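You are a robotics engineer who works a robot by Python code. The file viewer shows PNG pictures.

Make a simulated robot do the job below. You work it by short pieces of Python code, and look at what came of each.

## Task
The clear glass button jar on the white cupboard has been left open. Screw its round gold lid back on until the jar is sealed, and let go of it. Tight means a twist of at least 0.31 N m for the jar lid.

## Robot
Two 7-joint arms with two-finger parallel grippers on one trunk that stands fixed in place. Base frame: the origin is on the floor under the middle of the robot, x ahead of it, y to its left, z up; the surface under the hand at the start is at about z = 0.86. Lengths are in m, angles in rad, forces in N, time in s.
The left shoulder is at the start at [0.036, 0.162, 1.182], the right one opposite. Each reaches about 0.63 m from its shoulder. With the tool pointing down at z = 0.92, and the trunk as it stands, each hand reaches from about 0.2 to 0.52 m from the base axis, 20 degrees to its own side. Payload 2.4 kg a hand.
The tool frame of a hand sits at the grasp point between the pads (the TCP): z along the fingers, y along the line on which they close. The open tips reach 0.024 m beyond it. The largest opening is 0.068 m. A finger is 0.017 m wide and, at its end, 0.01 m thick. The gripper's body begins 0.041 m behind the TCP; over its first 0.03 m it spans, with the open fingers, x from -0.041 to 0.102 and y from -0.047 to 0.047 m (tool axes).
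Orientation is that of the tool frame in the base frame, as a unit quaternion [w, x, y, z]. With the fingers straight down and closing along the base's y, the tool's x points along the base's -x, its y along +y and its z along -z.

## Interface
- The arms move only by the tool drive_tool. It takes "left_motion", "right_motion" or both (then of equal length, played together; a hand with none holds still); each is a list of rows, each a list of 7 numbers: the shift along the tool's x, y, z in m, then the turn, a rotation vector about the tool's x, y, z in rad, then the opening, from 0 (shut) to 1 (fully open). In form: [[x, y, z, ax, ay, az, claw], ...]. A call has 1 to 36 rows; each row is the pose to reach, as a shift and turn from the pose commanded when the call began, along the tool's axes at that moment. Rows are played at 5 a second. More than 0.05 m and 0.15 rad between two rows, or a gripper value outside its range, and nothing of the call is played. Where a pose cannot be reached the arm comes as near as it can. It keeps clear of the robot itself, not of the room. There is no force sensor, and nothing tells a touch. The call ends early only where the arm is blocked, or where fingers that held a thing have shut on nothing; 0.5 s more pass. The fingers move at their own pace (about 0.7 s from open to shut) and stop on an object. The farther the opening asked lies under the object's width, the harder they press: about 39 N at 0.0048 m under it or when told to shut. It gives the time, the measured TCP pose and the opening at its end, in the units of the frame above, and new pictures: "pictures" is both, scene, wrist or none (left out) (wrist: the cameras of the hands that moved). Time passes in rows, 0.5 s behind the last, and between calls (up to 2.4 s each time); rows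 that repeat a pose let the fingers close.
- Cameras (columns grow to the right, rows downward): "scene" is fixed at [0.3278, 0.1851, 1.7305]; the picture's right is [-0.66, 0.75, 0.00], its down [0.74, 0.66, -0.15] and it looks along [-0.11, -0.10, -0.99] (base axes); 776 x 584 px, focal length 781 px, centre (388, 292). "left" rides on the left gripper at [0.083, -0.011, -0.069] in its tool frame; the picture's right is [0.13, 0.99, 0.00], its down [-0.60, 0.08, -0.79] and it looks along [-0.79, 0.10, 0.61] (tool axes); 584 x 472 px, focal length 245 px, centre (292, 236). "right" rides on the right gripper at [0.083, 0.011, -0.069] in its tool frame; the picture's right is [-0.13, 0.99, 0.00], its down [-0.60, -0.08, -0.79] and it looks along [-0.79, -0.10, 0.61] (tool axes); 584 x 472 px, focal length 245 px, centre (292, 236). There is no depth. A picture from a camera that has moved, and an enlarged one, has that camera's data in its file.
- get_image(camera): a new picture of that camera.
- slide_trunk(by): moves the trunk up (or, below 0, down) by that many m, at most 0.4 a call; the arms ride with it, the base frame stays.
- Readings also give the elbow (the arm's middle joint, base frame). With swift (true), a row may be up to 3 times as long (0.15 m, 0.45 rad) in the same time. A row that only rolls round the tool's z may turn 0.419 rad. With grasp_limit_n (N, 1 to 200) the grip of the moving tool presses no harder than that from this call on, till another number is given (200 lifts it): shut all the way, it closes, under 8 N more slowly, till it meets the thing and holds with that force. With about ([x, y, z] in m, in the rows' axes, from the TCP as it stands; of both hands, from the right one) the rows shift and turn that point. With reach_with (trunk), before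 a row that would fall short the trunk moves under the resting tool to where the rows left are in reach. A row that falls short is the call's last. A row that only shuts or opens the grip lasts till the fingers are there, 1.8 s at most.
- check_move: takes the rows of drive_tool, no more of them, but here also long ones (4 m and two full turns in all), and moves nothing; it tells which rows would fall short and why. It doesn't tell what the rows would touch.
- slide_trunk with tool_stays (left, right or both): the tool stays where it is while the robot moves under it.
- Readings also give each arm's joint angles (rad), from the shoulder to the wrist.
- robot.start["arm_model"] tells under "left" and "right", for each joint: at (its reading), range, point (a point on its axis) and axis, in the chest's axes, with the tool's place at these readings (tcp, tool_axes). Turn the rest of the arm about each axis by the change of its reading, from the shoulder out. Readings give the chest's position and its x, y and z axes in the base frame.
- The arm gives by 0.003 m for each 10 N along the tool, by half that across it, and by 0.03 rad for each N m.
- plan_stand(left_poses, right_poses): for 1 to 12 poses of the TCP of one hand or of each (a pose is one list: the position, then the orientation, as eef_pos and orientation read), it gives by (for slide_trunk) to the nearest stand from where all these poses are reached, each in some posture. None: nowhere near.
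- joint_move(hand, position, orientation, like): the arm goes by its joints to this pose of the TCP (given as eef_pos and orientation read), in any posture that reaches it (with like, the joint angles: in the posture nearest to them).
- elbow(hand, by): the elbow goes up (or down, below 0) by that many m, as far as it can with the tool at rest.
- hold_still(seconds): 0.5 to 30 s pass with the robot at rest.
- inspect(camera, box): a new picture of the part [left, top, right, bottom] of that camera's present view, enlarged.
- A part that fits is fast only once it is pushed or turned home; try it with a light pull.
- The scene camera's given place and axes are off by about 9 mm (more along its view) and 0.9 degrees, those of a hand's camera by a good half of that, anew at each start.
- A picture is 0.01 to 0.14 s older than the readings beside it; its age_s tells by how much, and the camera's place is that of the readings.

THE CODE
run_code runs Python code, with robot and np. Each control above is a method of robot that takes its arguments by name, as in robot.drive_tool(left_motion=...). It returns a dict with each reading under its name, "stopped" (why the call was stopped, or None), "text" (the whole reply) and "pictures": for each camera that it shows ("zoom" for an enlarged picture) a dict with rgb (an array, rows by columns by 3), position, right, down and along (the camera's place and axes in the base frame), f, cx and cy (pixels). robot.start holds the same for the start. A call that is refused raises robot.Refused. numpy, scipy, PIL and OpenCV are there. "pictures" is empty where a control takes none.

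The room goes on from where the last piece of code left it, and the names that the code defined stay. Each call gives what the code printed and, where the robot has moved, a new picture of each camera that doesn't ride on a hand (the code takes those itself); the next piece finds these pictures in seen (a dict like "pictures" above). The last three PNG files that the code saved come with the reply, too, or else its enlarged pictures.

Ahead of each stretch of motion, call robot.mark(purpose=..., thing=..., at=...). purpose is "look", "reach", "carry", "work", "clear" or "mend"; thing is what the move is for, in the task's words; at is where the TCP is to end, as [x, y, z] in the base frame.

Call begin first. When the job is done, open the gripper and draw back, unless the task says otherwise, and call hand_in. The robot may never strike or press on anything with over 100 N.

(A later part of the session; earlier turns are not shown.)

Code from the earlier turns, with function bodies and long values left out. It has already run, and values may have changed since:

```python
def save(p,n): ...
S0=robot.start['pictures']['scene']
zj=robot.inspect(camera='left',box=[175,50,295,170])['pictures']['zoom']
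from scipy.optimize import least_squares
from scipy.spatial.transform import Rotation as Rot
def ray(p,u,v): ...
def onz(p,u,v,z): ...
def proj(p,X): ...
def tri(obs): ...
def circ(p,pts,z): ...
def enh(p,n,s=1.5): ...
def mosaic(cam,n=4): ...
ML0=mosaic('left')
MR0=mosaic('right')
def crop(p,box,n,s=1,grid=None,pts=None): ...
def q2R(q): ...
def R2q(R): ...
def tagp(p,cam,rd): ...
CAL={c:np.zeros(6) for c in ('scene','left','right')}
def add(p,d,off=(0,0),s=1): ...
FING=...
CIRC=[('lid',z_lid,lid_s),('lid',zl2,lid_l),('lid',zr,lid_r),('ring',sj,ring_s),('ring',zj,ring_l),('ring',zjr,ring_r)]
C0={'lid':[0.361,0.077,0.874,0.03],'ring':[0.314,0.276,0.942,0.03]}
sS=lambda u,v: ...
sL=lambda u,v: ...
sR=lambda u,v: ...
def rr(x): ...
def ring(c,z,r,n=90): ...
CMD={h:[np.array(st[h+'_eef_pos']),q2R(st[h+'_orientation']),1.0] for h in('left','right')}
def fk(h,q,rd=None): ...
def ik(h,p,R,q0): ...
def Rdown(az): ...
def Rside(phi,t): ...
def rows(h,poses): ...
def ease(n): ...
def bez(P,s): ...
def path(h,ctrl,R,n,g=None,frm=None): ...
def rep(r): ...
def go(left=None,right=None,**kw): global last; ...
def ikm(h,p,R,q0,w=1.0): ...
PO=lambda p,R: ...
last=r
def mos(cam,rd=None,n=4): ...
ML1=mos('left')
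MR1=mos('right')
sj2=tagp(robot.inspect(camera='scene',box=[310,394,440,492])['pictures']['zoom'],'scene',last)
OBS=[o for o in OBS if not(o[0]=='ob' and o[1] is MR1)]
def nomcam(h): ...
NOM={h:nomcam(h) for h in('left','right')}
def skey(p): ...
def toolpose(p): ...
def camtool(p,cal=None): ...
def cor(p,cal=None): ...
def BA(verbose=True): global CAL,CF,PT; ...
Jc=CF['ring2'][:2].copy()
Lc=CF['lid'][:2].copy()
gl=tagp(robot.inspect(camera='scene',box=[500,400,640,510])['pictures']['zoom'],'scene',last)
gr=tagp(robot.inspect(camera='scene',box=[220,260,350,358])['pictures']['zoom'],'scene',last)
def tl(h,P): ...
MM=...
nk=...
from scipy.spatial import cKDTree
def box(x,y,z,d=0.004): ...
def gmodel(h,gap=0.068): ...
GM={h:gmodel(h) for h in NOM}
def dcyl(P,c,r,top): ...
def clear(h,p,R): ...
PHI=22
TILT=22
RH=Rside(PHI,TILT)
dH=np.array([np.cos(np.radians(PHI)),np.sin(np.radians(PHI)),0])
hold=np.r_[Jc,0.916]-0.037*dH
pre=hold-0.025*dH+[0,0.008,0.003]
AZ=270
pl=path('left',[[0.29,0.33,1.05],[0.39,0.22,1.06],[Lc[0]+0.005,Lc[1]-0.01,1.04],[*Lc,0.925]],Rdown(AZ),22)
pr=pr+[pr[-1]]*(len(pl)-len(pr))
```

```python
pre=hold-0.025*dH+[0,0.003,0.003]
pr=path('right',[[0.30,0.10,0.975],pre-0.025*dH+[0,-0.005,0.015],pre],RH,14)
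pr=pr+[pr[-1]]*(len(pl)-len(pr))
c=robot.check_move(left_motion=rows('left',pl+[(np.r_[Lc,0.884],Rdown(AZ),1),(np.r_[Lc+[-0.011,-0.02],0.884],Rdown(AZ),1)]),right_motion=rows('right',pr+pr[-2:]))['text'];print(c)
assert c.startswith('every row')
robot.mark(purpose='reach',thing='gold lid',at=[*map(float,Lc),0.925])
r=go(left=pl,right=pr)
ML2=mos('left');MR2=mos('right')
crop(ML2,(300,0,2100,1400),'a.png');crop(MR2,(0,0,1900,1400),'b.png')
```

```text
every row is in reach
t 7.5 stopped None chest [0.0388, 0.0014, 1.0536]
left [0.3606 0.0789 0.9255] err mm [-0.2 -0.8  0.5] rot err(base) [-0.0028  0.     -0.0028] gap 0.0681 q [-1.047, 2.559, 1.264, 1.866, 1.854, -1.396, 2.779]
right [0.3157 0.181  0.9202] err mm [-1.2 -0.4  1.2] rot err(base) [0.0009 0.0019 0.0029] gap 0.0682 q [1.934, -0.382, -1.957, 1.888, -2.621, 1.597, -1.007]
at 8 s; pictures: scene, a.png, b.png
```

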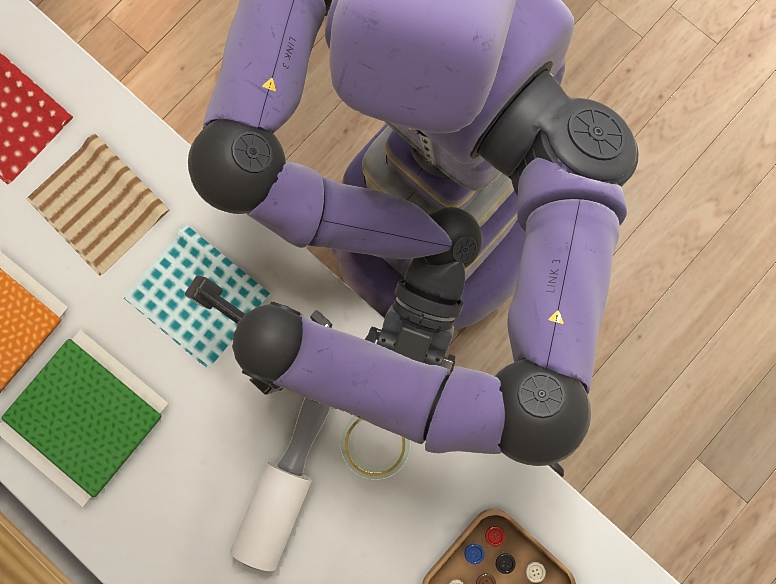

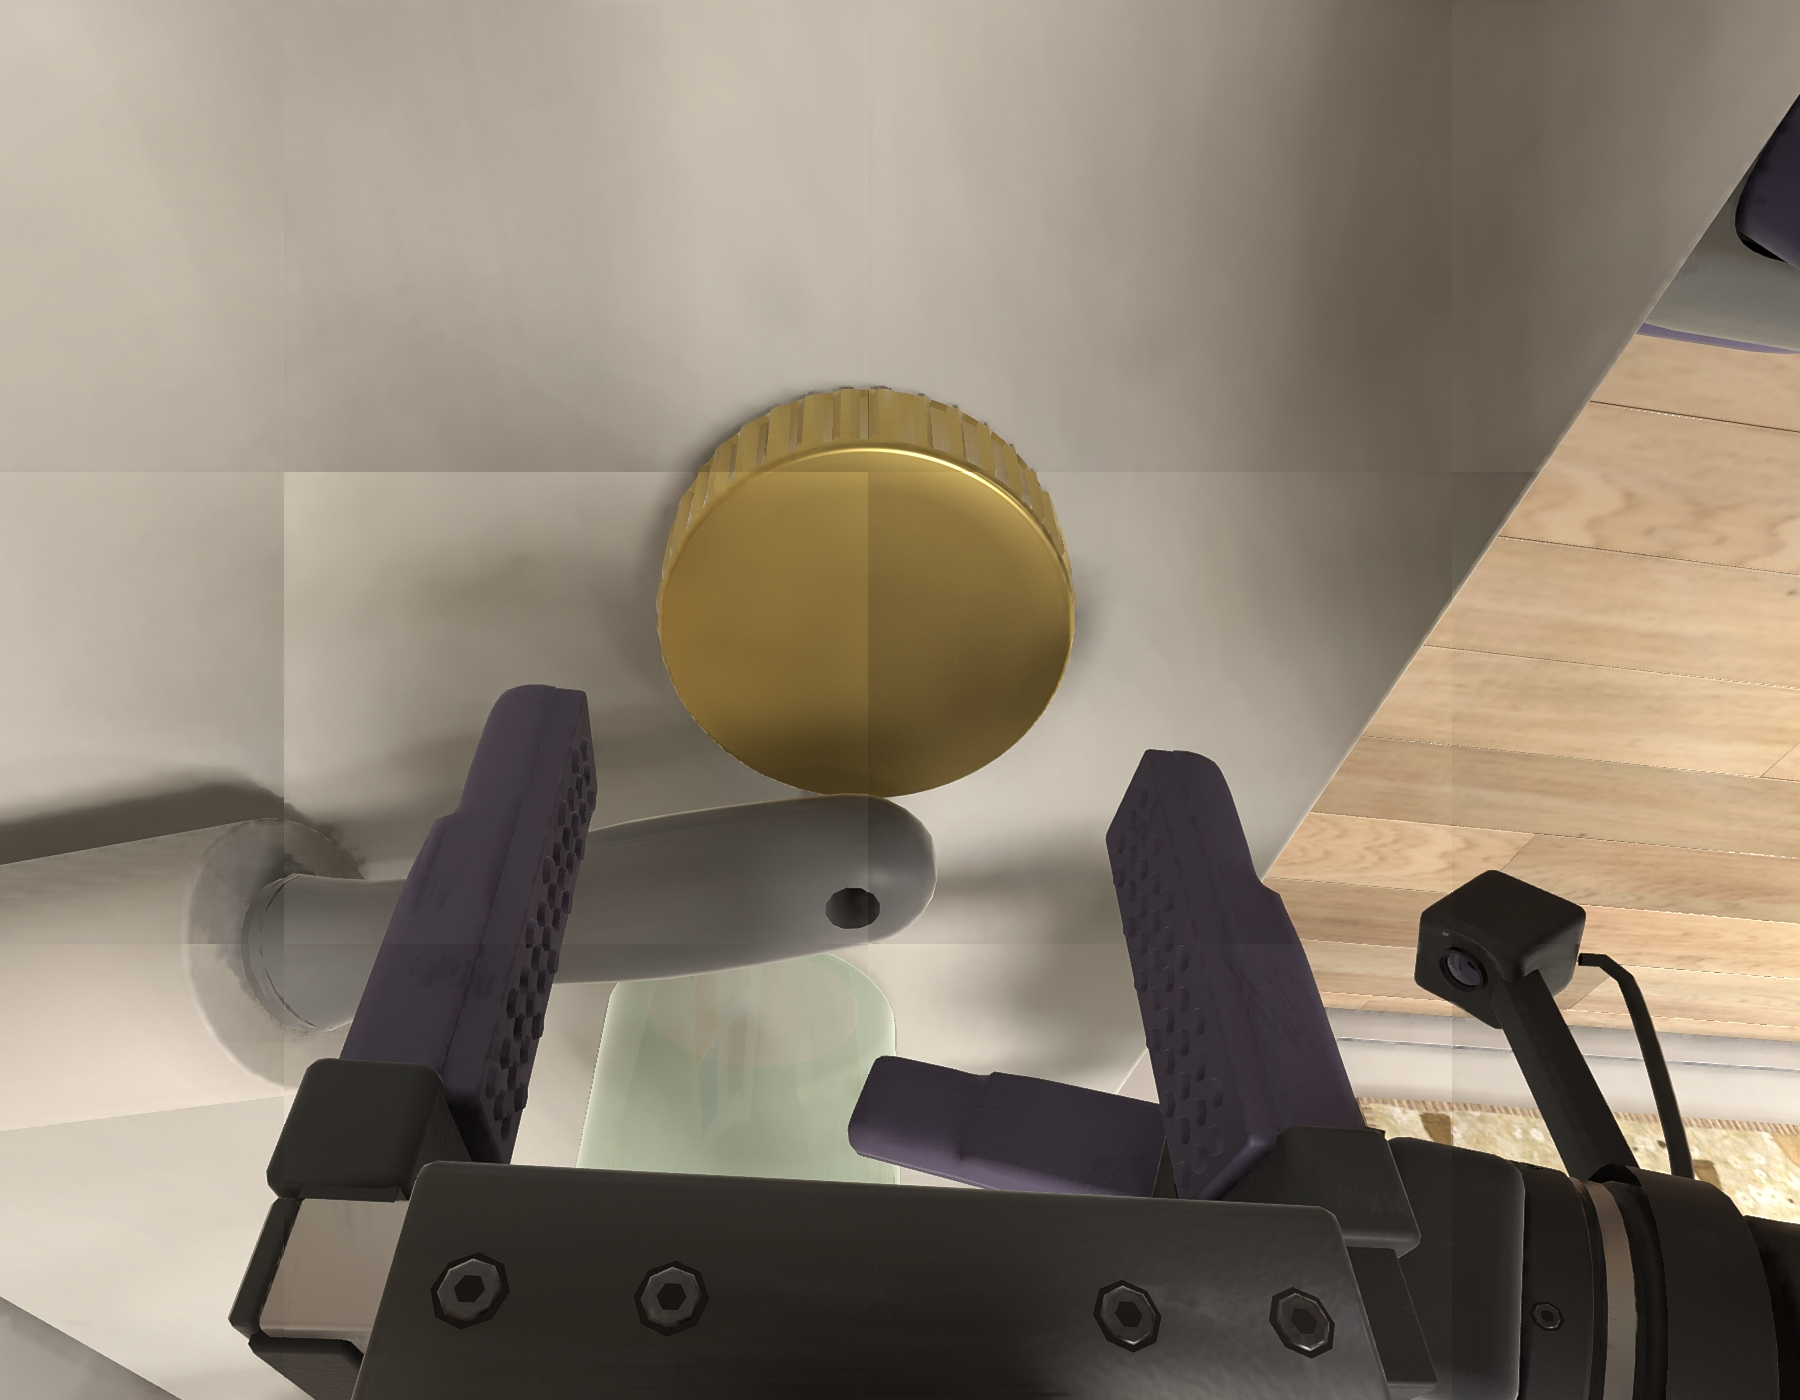

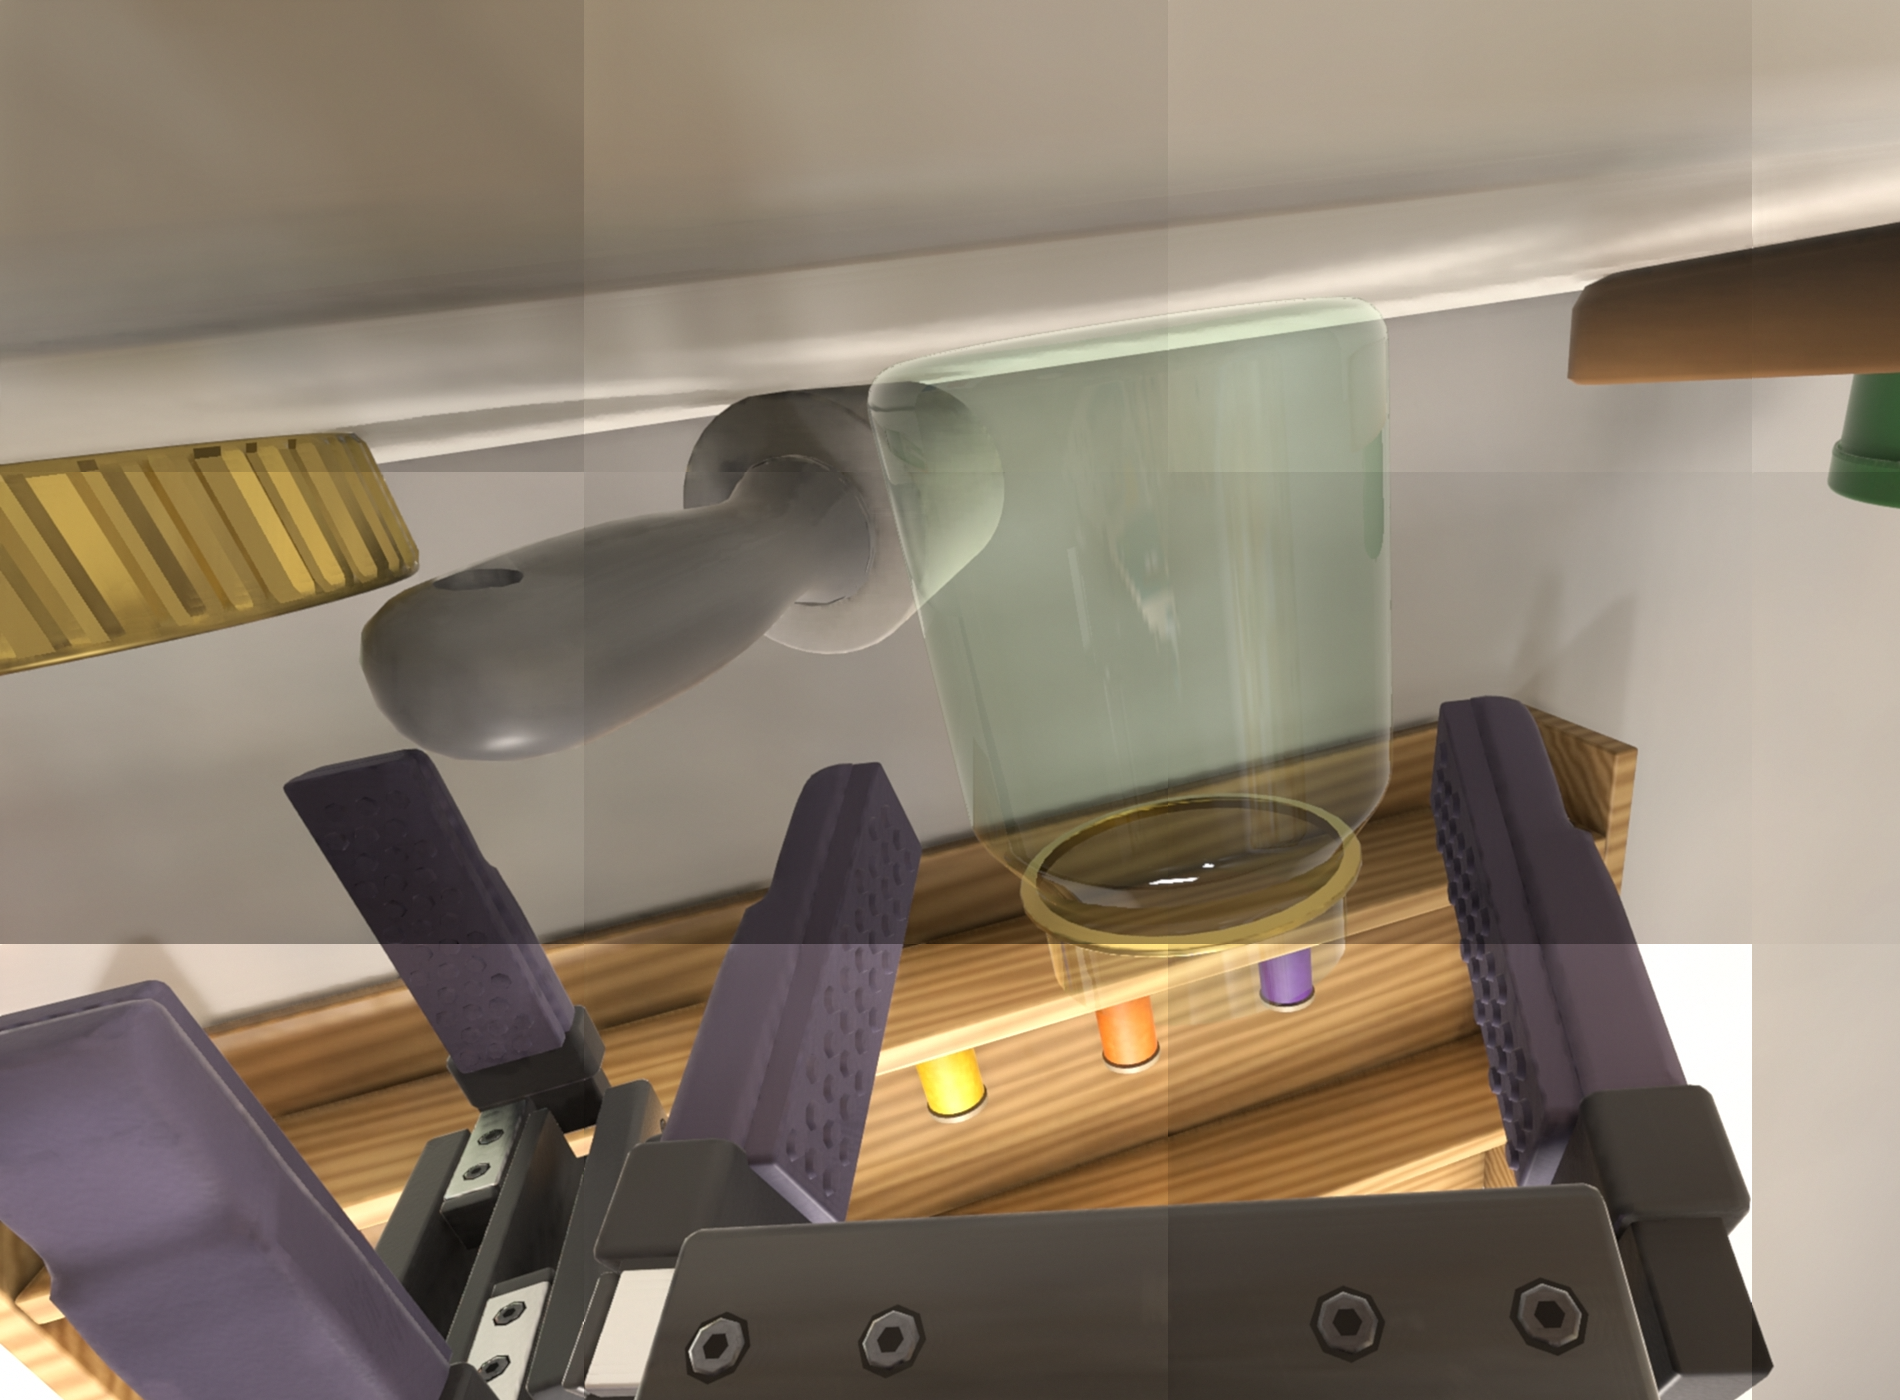

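```python
add(ML2,dict(hole=(852.5,907)),(300,0))
lid2=[(u+300,v) for u,v in [(659,620),(680,548),(750,478),(868,445),(970,470),(1045,535),(1073,620),(1045,710),(970,775),(760,773),(690,712)]]
CIRC.append(('lid',ML2,lid2))
CIRC.append(('ring2',MR2,[(1021,892),(1050,935),(1155,957),(1280,933),(1345,892),(1362,858),(1325,811),(1230,794),(1120,811),(1050,848)]))
s=BA(False)
Ld=CF['lid'];J=CF['ring2']
for zz in(0.870,0.872,0.874): print(zz,circ(cor(ML2),lid2,zz))
tL,RL=toolpose(ML2);print(tL,toolpose(MR2)[0],CMD['right'][0])
tips=tL+np.array([[x,y,0.024] for x in(-.008,.008) for y in(-.034,.034)])@RL.T
M=np.vstack([ring(J,J[2],J[3]),ring(J,0.954,0.0275),ring(J,0.921,0.0357),ring(J,0.864,0.0357),ring(Ld,Ld[2],Ld[3]),ring(Ld,0.858,0.0303),tips])
crop(MR2,(0,250,1500,1100),'a.png',1.3,pts=proj(cor(MR2),M));crop(ML2,(800,330,1900,1100),'b.png',1.5,pts=proj(cor(ML2),np.vstack([M,cor(MR2)['position']])))
print(cor(MR2)['position'])
```

```text
cost 31.776303527597218 276 max 1.9187298969593032 fg [0.008  0.0238 0.0345]
[(('ring2', 'right', (2120, 938)), 1.9)]
scene [-0.0005  0.0041 -0.0076 -0.0099 -0.0064 -0.005 ]
left [-0.0005 -0.0006 -0.0025 -0.0018  0.0054 -0.0003]
right [ 0.0019 -0.0022 -0.0019 -0.0019 -0.0076  0.0035]
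left [ 0.0002  0.0002  0.0001  0.0006 -0.0003  0.001 ]
left [-0.0002 -0.0003  0.0009 -0.0004 -0.     -0.0003]
left [-0.0002 -0.     -0.0002 -0.0001  0.0002 -0.0001]
right [ 0.0001 -0.0002 -0.0003  0.0005 -0.0005 -0.0001]
right [-0.0004 -0.0004  0.0002 -0.001  -0.0004 -0.0007]
right [ 0.0004  0.001  -0.0005  0.0006  0.0009  0.0004]
lid [0.3594 0.0804 0.8735 0.0297] [0.0006 0.0006 0.001  0.0001]
ring [0.3132 0.2769 0.9404 0.0305] [0.0007 0.0005 0.001  0.0002]
ring2 [0.3728 0.2018 0.9408 0.0307] [0.0006 0.0005 0.0009 0.0002]
0.87 (array([0.3591, 0.0832, 0.0308]), np.float64(0.0003))
0.872 (array([0.3593, 0.0818, 0.0303]), np.float64(0.0003))
0.874 (array([0.3595, 0.0803, 0.0298]), np.float64(0.0003))
[0.3600721  0.07846215 0.92583354] [0.31574316 0.18023394 0.91961288] [0.316887   0.18141108 0.919     ]
[0.22226708 0.15624718 0.86546693]
at 8 s; pictures: a.png, b.png
```

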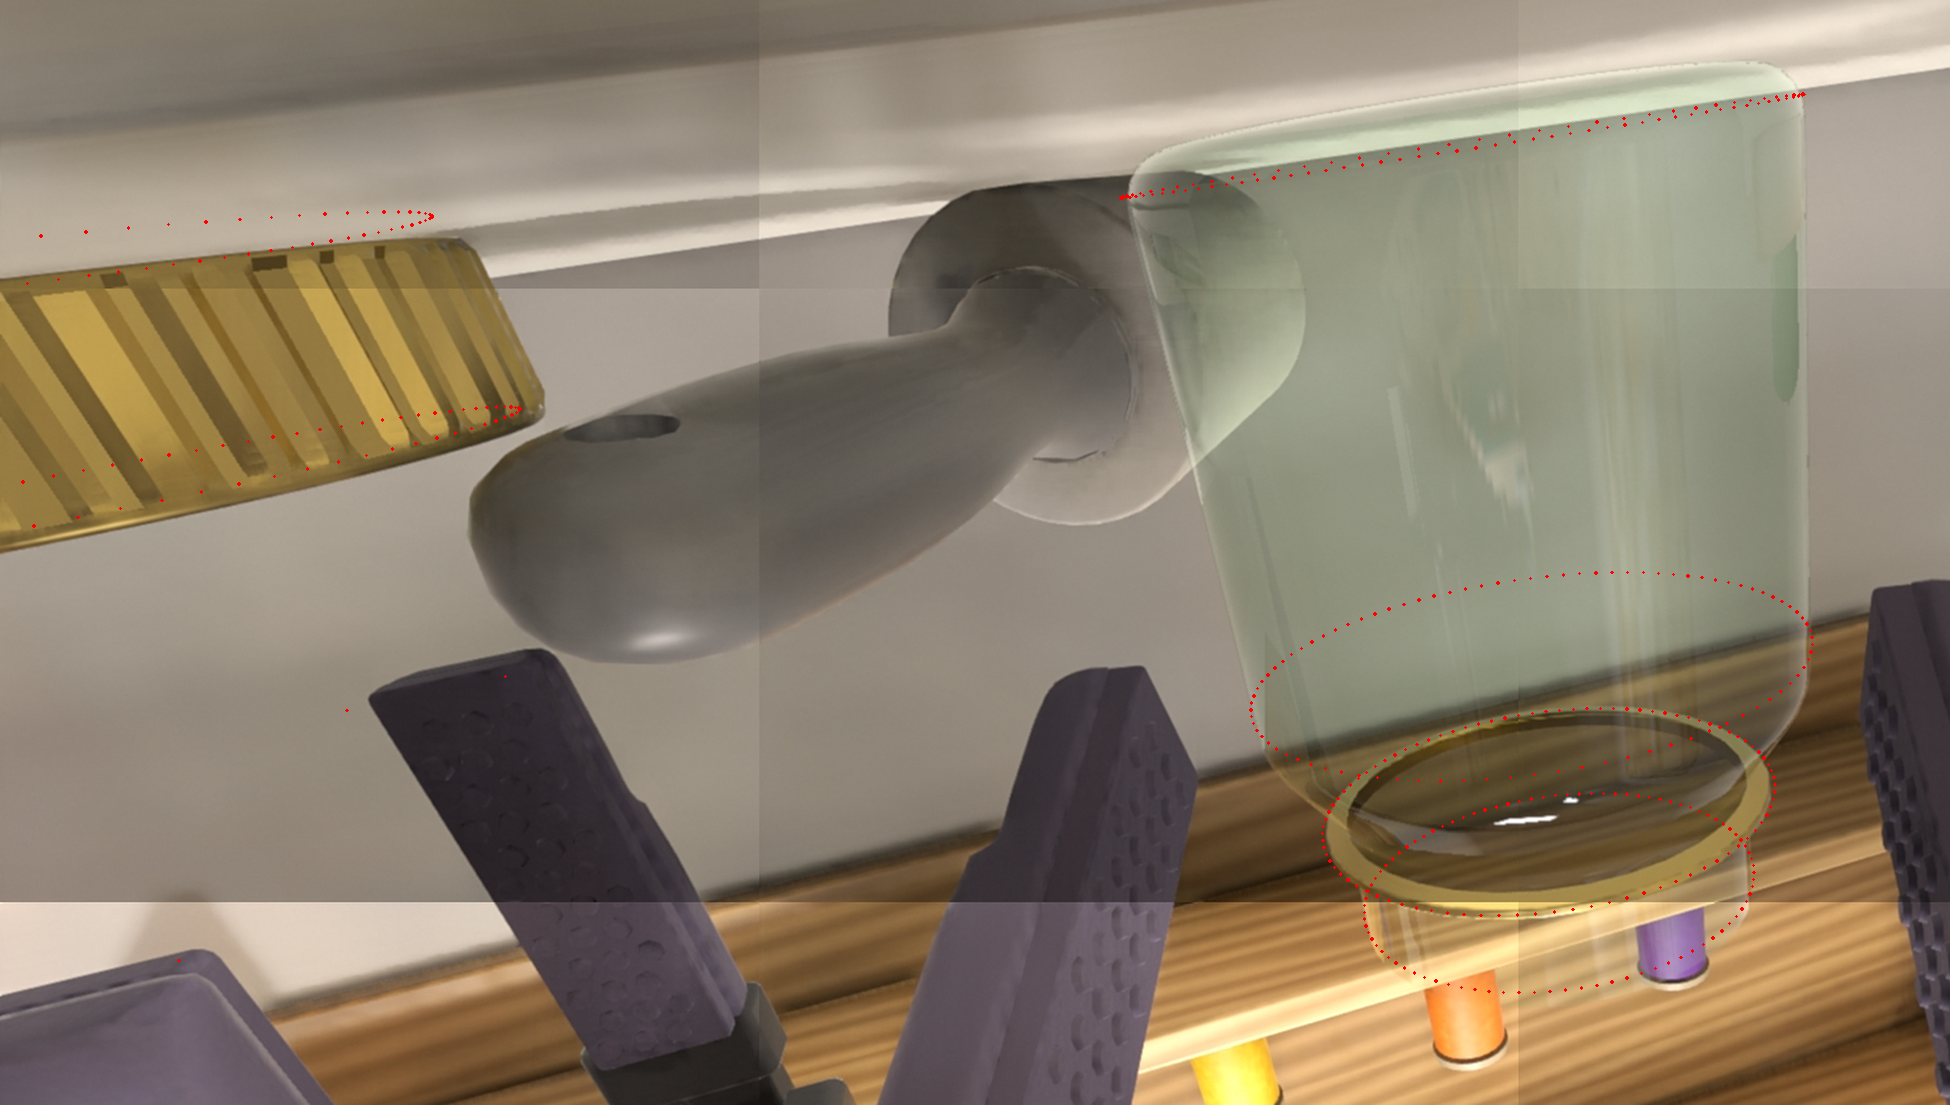

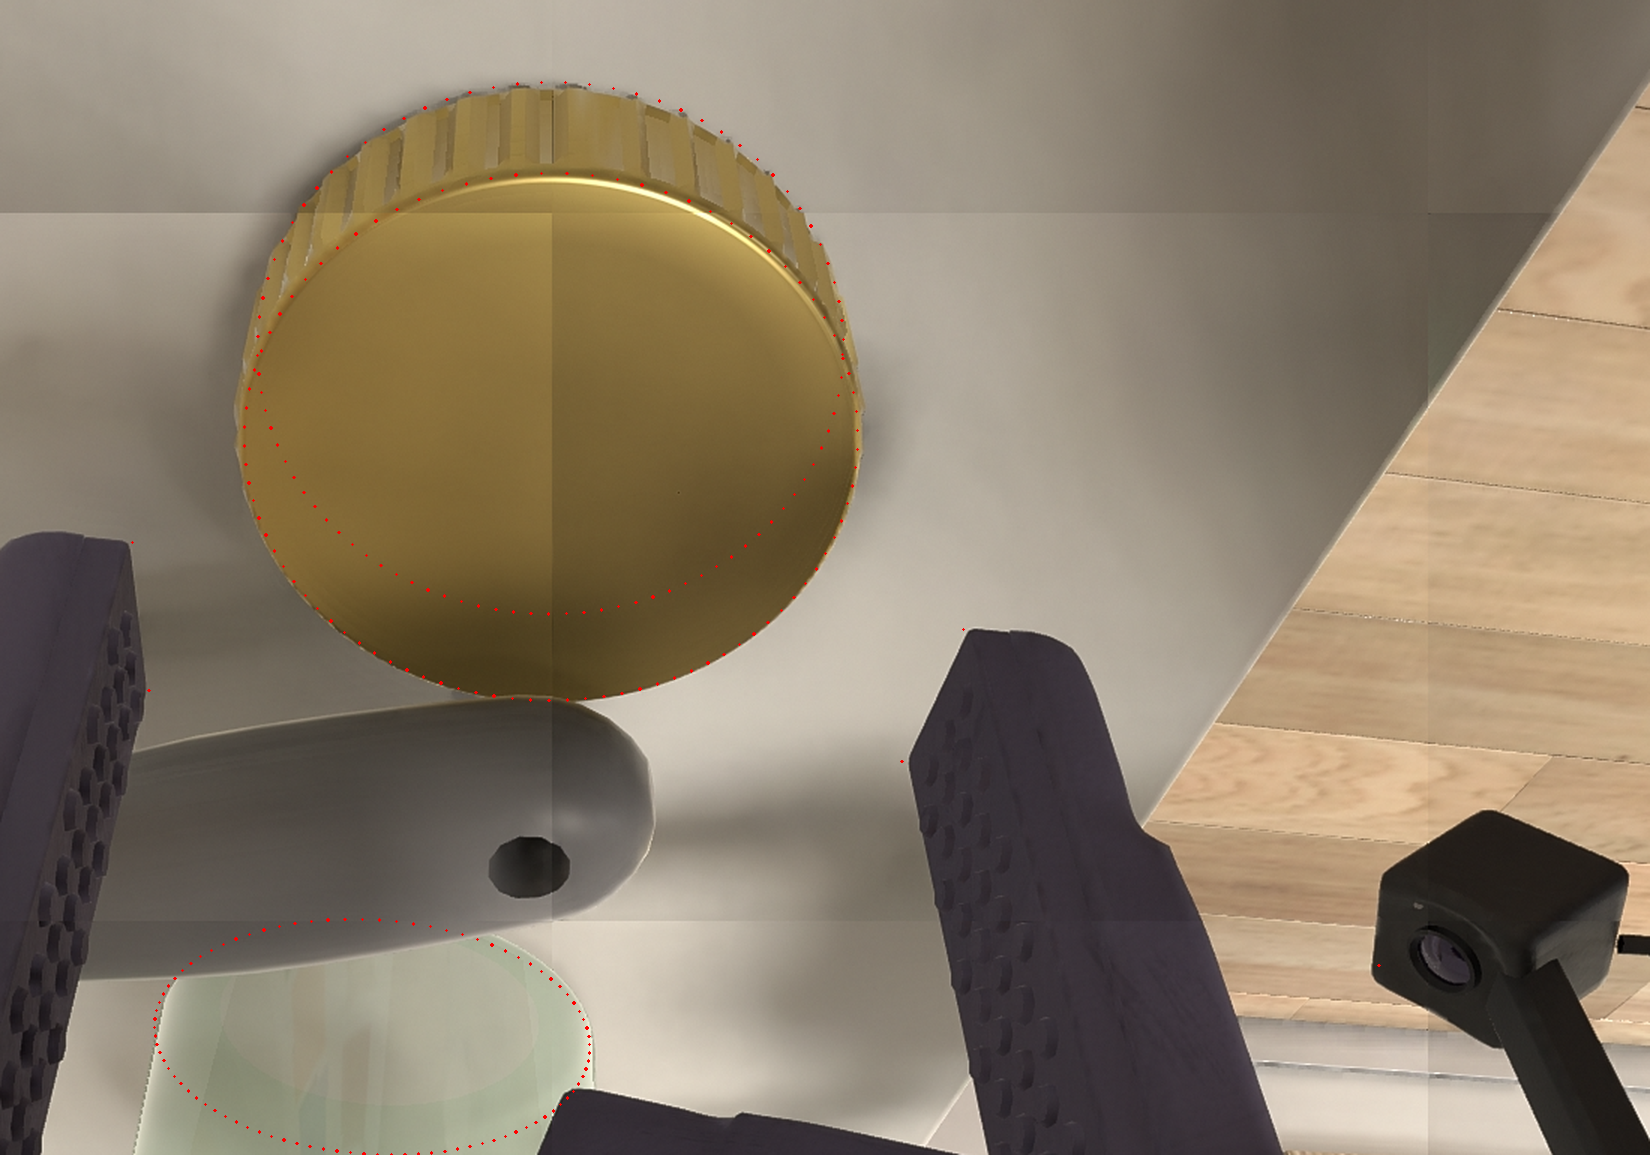

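```python
Lc=CF['lid'][:2].copy();Jc=CF['ring2'][:2].copy();print(PT['hole'])
tLm=tL+CAL[skey(ML2)][:3];offL=CMD['left'][0]-tLm;print('cmd-meas',offL)
f=fk('left',last['left_joint angles']);fo=f[0]-tLm;print('fk off',fo,Rot.from_matrix(f[1]@RL.T).as_rotvec())
grasp=np.r_[Lc,0.887]
for sh in ([0,0],[-0.011,-0.014],[-0.02,-0.01],[-0.028,-0.006],[-0.036,0]):
    p=grasp+[*sh,0]
    q,e,m=ikm('left',p+fo,f[1],last['left_joint angles'],w=3)
    a,b,_=fk('left',q)
    print(sh,'gap to handle',round(np.linalg.norm(p[:2]-PT['hole'][:2])-0.0437,4),q.round(3),round(e,2),round(m,3),((a-p-fo)*1000).round(1),robot.check_move(left_motion=rows('left',[(grasp+offL,Rdown(AZ),1),(p+offL,Rdown(AZ),1),(p+offL+[0,0,0.05],Rdown(AZ),1)]))['text'])
```

```text
[0.35737111 0.1150977  0.89421141]
cmd-meas [ 0.00099107  0.00125767 -0.00062212]
fk off [-0.00352604 -0.00302614  0.00282645] [ 0.00076053 -0.00407358  0.00094035]
[0, 0] gap to handle -0.009 [-1.1    2.566  1.173  1.89   1.776 -1.285  2.799] 0.07 0.0 [-0.1  0.2  0.1] every row is in reach
[-0.011, -0.014] gap to handle 0.0058 [-1.152  2.566  1.253  1.944  1.732 -1.322  2.881] 0.8 0.0 [-1.   2.7  0.6] left hand would fall short: row 2 (row 2: joint 1, 2 at its end (1 is at the shoulder); short by 0.01 m and 0.0 rad; another posture of the arm reaches the last pose; with reach_with the robot looks for a place from which the rows are in reach)
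[-0.02, -0.01] gap to handle 0.0044 [-1.115  2.566  1.211  1.984  1.747 -1.298  2.905] 0.09 0.0 [-0.1  0.3  0.1] every row is in reach
[-0.028, -0.006] gap to handle 0.0046 [-1.037  2.566  1.125  2.032  1.779 -1.23   2.915] 0.05 0.0 [0.  0.2 0.1] every row is in reach
[-0.036, 0] gap to handle 0.0049 [-0.98   2.553  1.063  2.083  1.795 -1.184  2.924] 0.04 0.013 [0.  0.1 0. ] every row is in reach
at 8 s; pictures: scene
```

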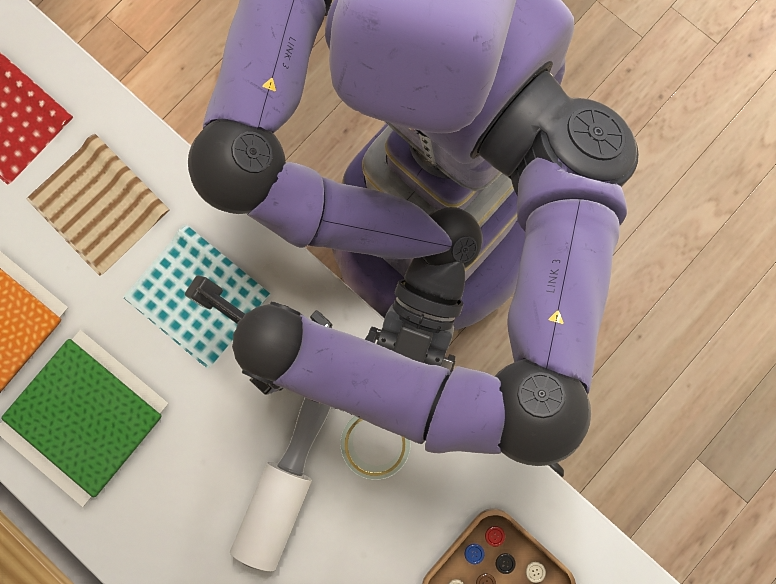

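```python
g=grasp+offL
pl=path('left',[g+[0,0,0.03],g+[0,0,0.01],g],Rdown(AZ),6)+[(g,Rdown(AZ),1.0),(g,Rdown(AZ),0.0)]
robot.mark(purpose='reach',thing='gold lid',at=[*map(float,grasp)])
r=go(left=pl,grasp_limit_n=20)
ML3=mos('left');MR3=mos('right')
crop(ML3,(600,450,1800,1250),'a.png',1.5);crop(MR3,(0,250,1500,1100),'b.png')
```

```text
t 9.9 stopped None chest [0.0389, 0.0014, 1.0536]
left [0.3598 0.0806 0.8867] err mm [-0.6 -1.1  0.3] rot err(base) [-0.0014 -0.0014 -0.0028] gap 0.0604 q [-1.114, 2.56, 1.19, 1.894, 1.763, -1.3, 2.805]
right [0.3158 0.1811 0.9201] err mm [-1.1 -0.3  1.1] rot err(base) [-0.0004  0.      0.0016] gap 0.0682 q [1.934, -0.382, -1.957, 1.888, -2.621, 1.597, -1.007]
at 10 s; pictures: scene, a.png, b.png
```

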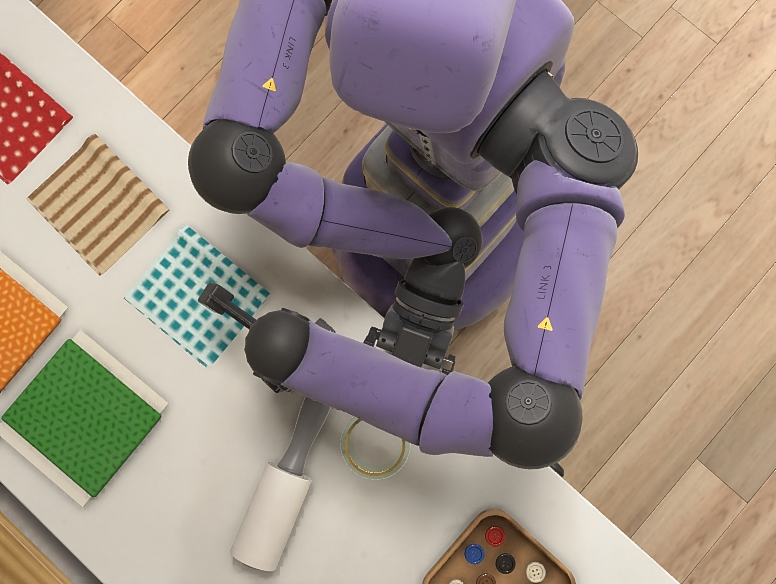

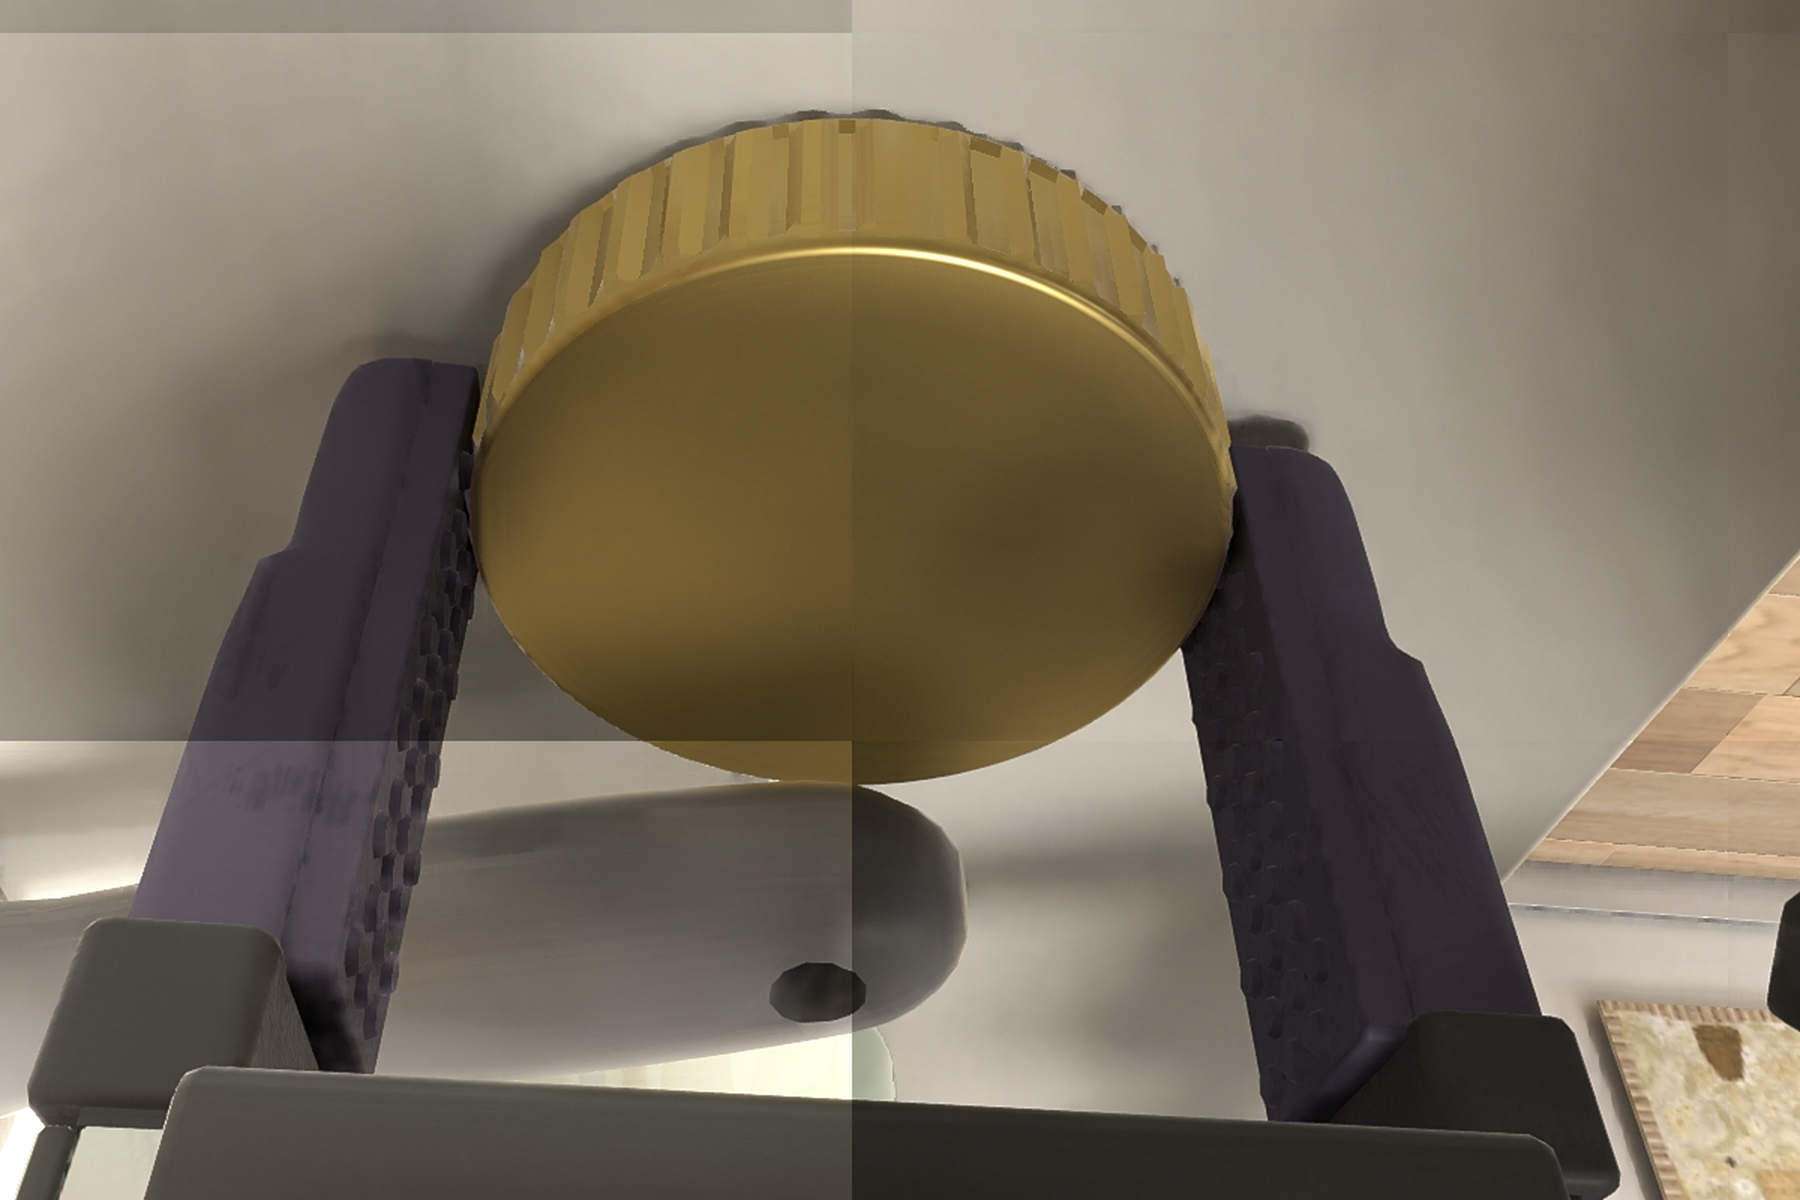

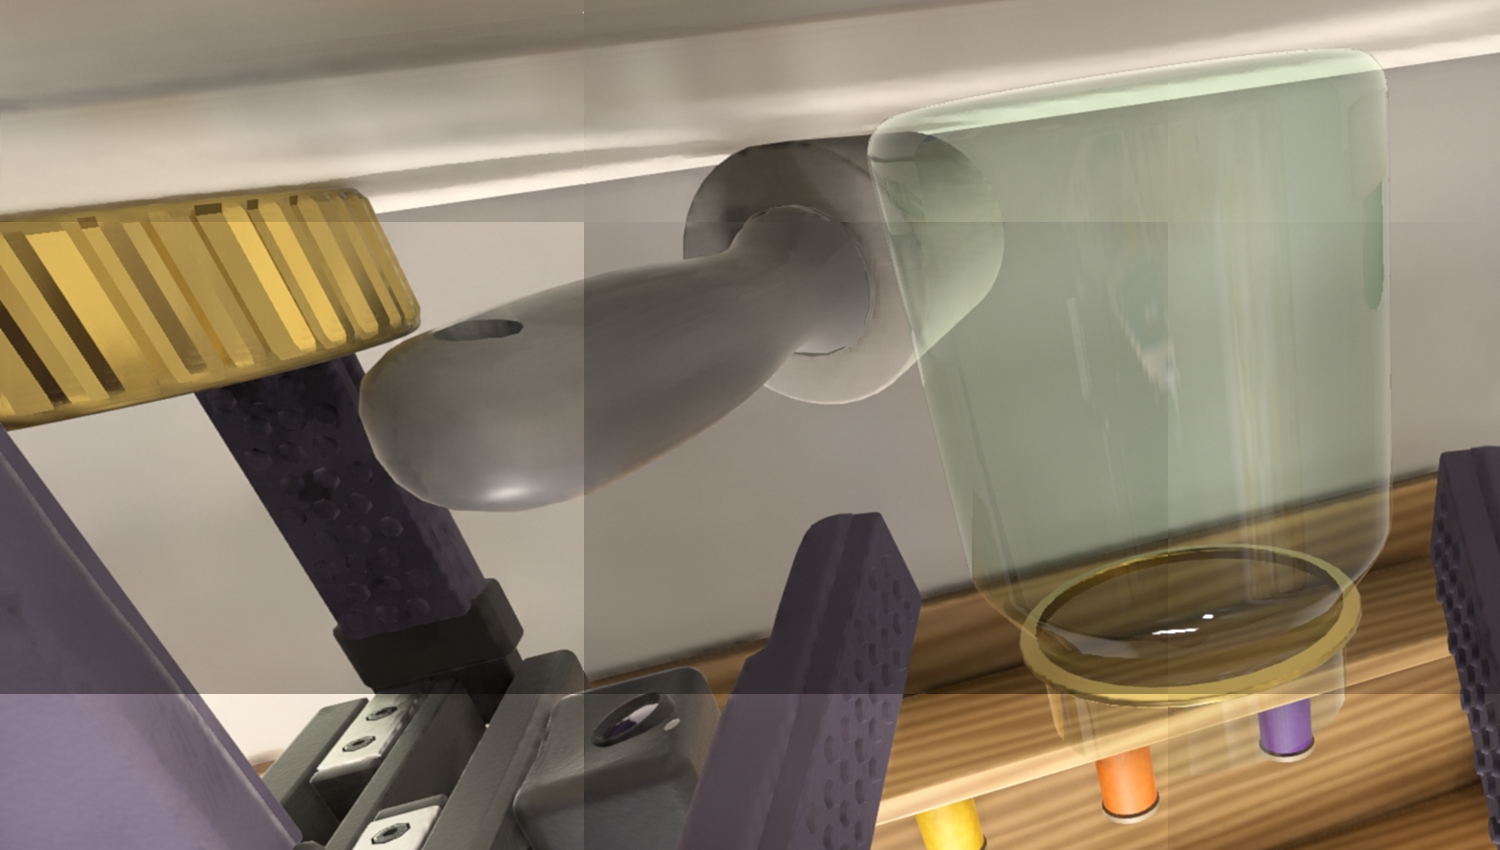

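```python
lid3=[(u/1.5+600,v/1.5+450) for u,v in [(475,500),(510,395),(620,292),(740,250),(850,241),(1000,262),(1130,333),(1210,440),(1230,520),(1190,635),(1060,735),(900,781),(720,769),(580,700),(500,610)]]
ct=camtool(ML3)
for zz in(0.011,0.012,0.013,0.014): print(zz,circ(ct,lid3,zz))
add(ML3,dict(hole=(817.5,992)),(600,450),1.5);CIRC.append(('lid',ML3,lid3))
s=BA(False);Jc=CF['ring2'][:2].copy()
tLm=toolpose(ML3)[0]+CAL[skey(ML3)][:3];print('lid in tool',Rdown(AZ).T@(CF['lid'][:3]-tLm),'offL',CMD['left'][0]-tLm)
tRm=toolpose(MR2)[0]+CAL[skey(MR2)][:3];offR=CMD['right'][0]-tRm;print('offR',offR)
def cylfit(p,pts,r):
    def f(c):
        o=[]
        for u,v in pts:
            d=ray(p,u,v)[:2];d/=np.linalg.norm(d);w=c-p['position'][:2];o.append(abs(d[0]*w[1]-d[1]*w[0])-r)
        return o
    s=least_squares(f,Jc);return s.x.round(4),np.round(s.fun,4)
for r_ in(0.035,0.0355): print(r_,cylfit(cor(MR2),[(871,420),(973,825),(1387,345),(1390,765)],r_))
hold=np.r_[Jc,0.917]-0.035*dH
for az in(290,300,310): 
    q0=np.array(last['left_joint angles']);print(az,ik('left',np.r_[Jc,0.99],Rdown(az),q0)[0].round(2))
AZ2=300
p0=CMD['left'][0].copy();p1=p0+[-0.029,-0.007,0.0005];hov=np.r_[Jc,0.995]+offL
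seg1=[(p0+(p1-p0)*s_,Rdown(AZ),0.0) for s_ in(0.12,0.4,0.72,0.95)]+[(p1+[-0.001,0,0.002],Rdown(AZ),0.0)]
seg2=path('left',[p1+[-0.003,-0.001,0.07],p1+[0.01,0,0.15],hov+[0,-0.04,0.04],hov+[0,0,0.02],hov],Rdown(AZ),17,frm=seg1[-1])
seg2=[(p,Rdown(AZ+(AZ2-AZ)*np.clip((p[1]-0.09)/(hov[1]-0.09),0,1)),g_) for p,_,g_ in seg2]
pl=seg1+seg2
pr=[tuple(CMD['right'])]*(len(pl)-7)+path('right',[hold+offR-0.012*dH,hold+offR],RH,7)
GM['left']=np.vstack([gmodel('left',0.0604),ring([0,0],0.027,0.0305),ring([0,0],0.012,0.0305)])
for i,(a,b) in enumerate(zip(pl,pr)):
    A,ca=clear('left',a[0]-offL,a[1]);B,cb=clear('right',b[0]-offR,b[1]);print(i+1,a[0].round(3),ca,b[0].round(3),cb,cKDTree(A).query(B)[0].min().round(3))
print(robot.check_move(left_motion=rows('left',pl),right_motion=rows('right',pr))['text'])
tw=[(hov-[0,0,0.025],Rdown(AZ2-30*k),0.0) for k in range(12)]
print(robot.check_move(left_motion=rows('left',pl+tw),right_motion=rows('right',pr+[pr[-1]]*12))['text'])
```

```text
0.011 (array([ 0.0027, -0.0004,  0.0291]), np.float64(0.0004))
0.012 (array([ 0.0017, -0.0002,  0.0295]), np.float64(0.0004))
0.013 (array([ 0.0007, -0.0001,  0.0298]), np.float64(0.0004))
0.014 (array([-0.0003,  0.    ,  0.0302]), np.float64(0.0004))
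cost 34.38958349771374 299 max 1.8419648295459174 fg [0.008  0.0238 0.0345]
[(('ring2', 'right', (2120, 938)), 1.8)]
scene [-0.0007  0.0047 -0.0079 -0.009  -0.0063 -0.0047]
left [-0.0004 -0.0005 -0.0023 -0.0012  0.0046 -0.0009]
right [ 0.002  -0.0022 -0.0018 -0.0017 -0.0082  0.0031]
left [ 0.0002  0.0003  0.0002  0.0006 -0.0002  0.0011]
left [-0.0002 -0.0003  0.0008 -0.0004 -0.0001 -0.0004]
left [-0.0001  0.0003  0.0002 -0.     -0.0003  0.0003]
left [-0.0002 -0.0002 -0.0004 -0.0002  0.0003 -0.0004]
right [ 0.0002 -0.0002 -0.0005  0.0004 -0.0004 -0.0001]
right [-0.0005 -0.0005  0.0003 -0.0012 -0.0004 -0.0007]
right [ 0.0004  0.001  -0.0005  0.0007  0.0009  0.0004]
lid [0.3593 0.0802 0.8736 0.0297] [0.0005 0.0006 0.001  0.0001]
ring [0.3134 0.2768 0.9402 0.0305] [0.0006 0.0005 0.001  0.0002]
ring2 [0.3729 0.2017 0.9406 0.0307] [0.0005 0.0005 0.0009 0.0002]
lid in tool [ 0.00041855 -0.00020464  0.01333632] offL [ 0.00122335  0.00104338 -0.00058887]
offR [ 0.00092502  0.00141    -0.0000904 ]
0.035 (array([0.3723, 0.2016]), array([ 0.0001, -0.0001,  0.0002, -0.0002]))
0.0355 (array([0.3744, 0.2023]), array([ 0.0001, -0.0001,  0.0002, -0.0003]))
290 [-0.87  2.22  1.23  1.73  1.92 -1.64  2.69]
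300 [-0.86  2.22  1.22  1.73  1.92 -1.63  2.86]
310 [-0.74  2.26  1.05  1.73  1.99 -1.55  3.  ]
1 [0.357 0.081 0.886] [ 0.002  0.043 -0.005] [0.317 0.181 0.919] [0.035 0.012 0.024] 0.015
2 [0.349 0.079 0.887] [ 0.002  0.046 -0.003] [0.317 0.181 0.919] [0.035 0.012 0.024] 0.014
3 [0.339 0.077 0.887] [0.002 0.049 0.002] [0.317 0.181 0.919] [0.035 0.012 0.024] 0.013
4 [0.333 0.075 0.887] [0.002 0.053 0.006] [0.317 0.181 0.919] [0.035 0.012 0.024] 0.012
5 [0.33  0.075 0.889] [0.004 0.054 0.007] [0.317 0.181 0.919] [0.035 0.012 0.024] 0.011
6 [0.33  0.075 0.892] [0.008 0.054 0.007] [0.317 0.181 0.919] [0.035 0.012 0.024] 0.011
7 [0.33  0.075 0.902] [0.018 0.057 0.008] [0.317 0.181 0.919] [0.035 0.012 0.024] 0.011
8 [0.331 0.075 0.917] [0.033 0.059 0.008] [0.317 0.181 0.919] [0.035 0.012 0.024] 0.02
9 [0.332 0.076 0.937] [0.052 0.063 0.02 ] [0.317 0.181 0.919] [0.035 0.012 0.024] 0.025
10 [0.335 0.08  0.958] [0.074 0.063 0.037] [0.317 0.181 0.919] [0.035 0.012 0.024] 0.023
11 [0.339 0.088 0.979] [0.094 0.058 0.056] [0.317 0.181 0.919] [0.035 0.012 0.024] 0.022
12 [0.345 0.1   0.997] [0.112 0.049 0.074] [0.317 0.181 0.919] [0.035 0.012 0.024] 0.031
13 [0.352 0.117 1.01 ] [0.125 0.043 0.087] [0.317 0.181 0.919] [0.035 0.012 0.024] 0.035
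14 [0.359 0.136 1.017] [0.133 0.041 0.095] [0.317 0.181 0.919] [0.035 0.012 0.024] 0.033
15 [0.364 0.155 1.019] [0.135 0.043 0.097] [0.317 0.181 0.919] [0.035 0.012 0.024] 0.031
16 [0.369 0.172 1.018] [0.133 0.041 0.097] [0.318 0.182 0.919] [0.034 0.011 0.024] 0.032
17 [0.372 0.186 1.013] [0.129 0.037 0.095] [0.322 0.183 0.918] [0.03  0.009 0.024] 0.033
18 [0.373 0.195 1.008] [0.123 0.031 0.093] [0.327 0.185 0.918] [0.025 0.006 0.023] 0.03
19 [0.374 0.2   1.003] [0.118 0.026 0.09 ] [0.332 0.186 0.917] [0.02  0.003 0.023] 0.025
20 [0.374 0.202 0.998] [0.114 0.022 0.087] [0.337 0.188 0.917] [0.015 0.001 0.023] 0.021
21 [0.374 0.203 0.995] [0.111 0.019 0.084] [0.34  0.189 0.917] [ 0.012 -0.     0.023] 0.017
22 [0.374 0.203 0.994] [0.11  0.018 0.084] [0.341 0.19  0.917] [ 0.011 -0.001  0.023] 0.016
every row is in reach
left hand would fall short: row 31, 32, 33, 34 (row 31: joint 2, 7 at its end (1 is at the shoulder); short by 0.002 m and 1.676 rad; another posture of the arm reaches the last pose; with reach_with the robot looks for a place from which the rows are in reach)
at 10 s; pictures: scene
```

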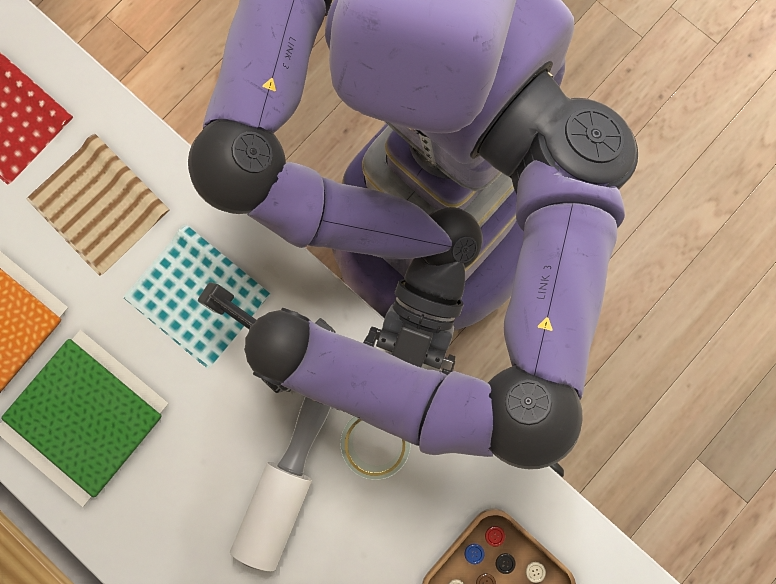

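```python
hold=np.r_[Jc,0.917]-0.034*dH
pr=[tuple(CMD['right'])]*(len(pl)-7)+path('right',[hold+offR-0.012*dH,hold+offR],RH,7)
robot.mark(purpose='carry',thing='gold lid',at=[*map(float,Jc),0.995])
r=go(left=pl,right=pr)
ML4=mos('left');MR4=mos('right')
crop(ML4,(500,200,2100,1250),'a.png',1.2);crop(MR4,(500,200,1800,1400),'b.png',1.4)
```

```text
t 14.6 stopped None chest [0.0379, 0.0018, 1.0528]
left [0.3723 0.2019 0.9958] err mm [-1.6 -1.   1.4] rot err(base) [ 0.0027  0.0007 -0.0018] gap 0.0604 q [-0.745, 2.25, 1.103, 1.747, 1.988, -1.595, 2.852]
right [0.3409 0.1883 0.9179] err mm [-1.4 -2.   1. ] rot err(base) [0.0004 0.0018 0.0002] gap 0.0682 q [1.929, -0.368, -1.976, 1.784, -2.635, 1.489, -1.051]
at 15 s; pictures: scene, a.png, b.png
```

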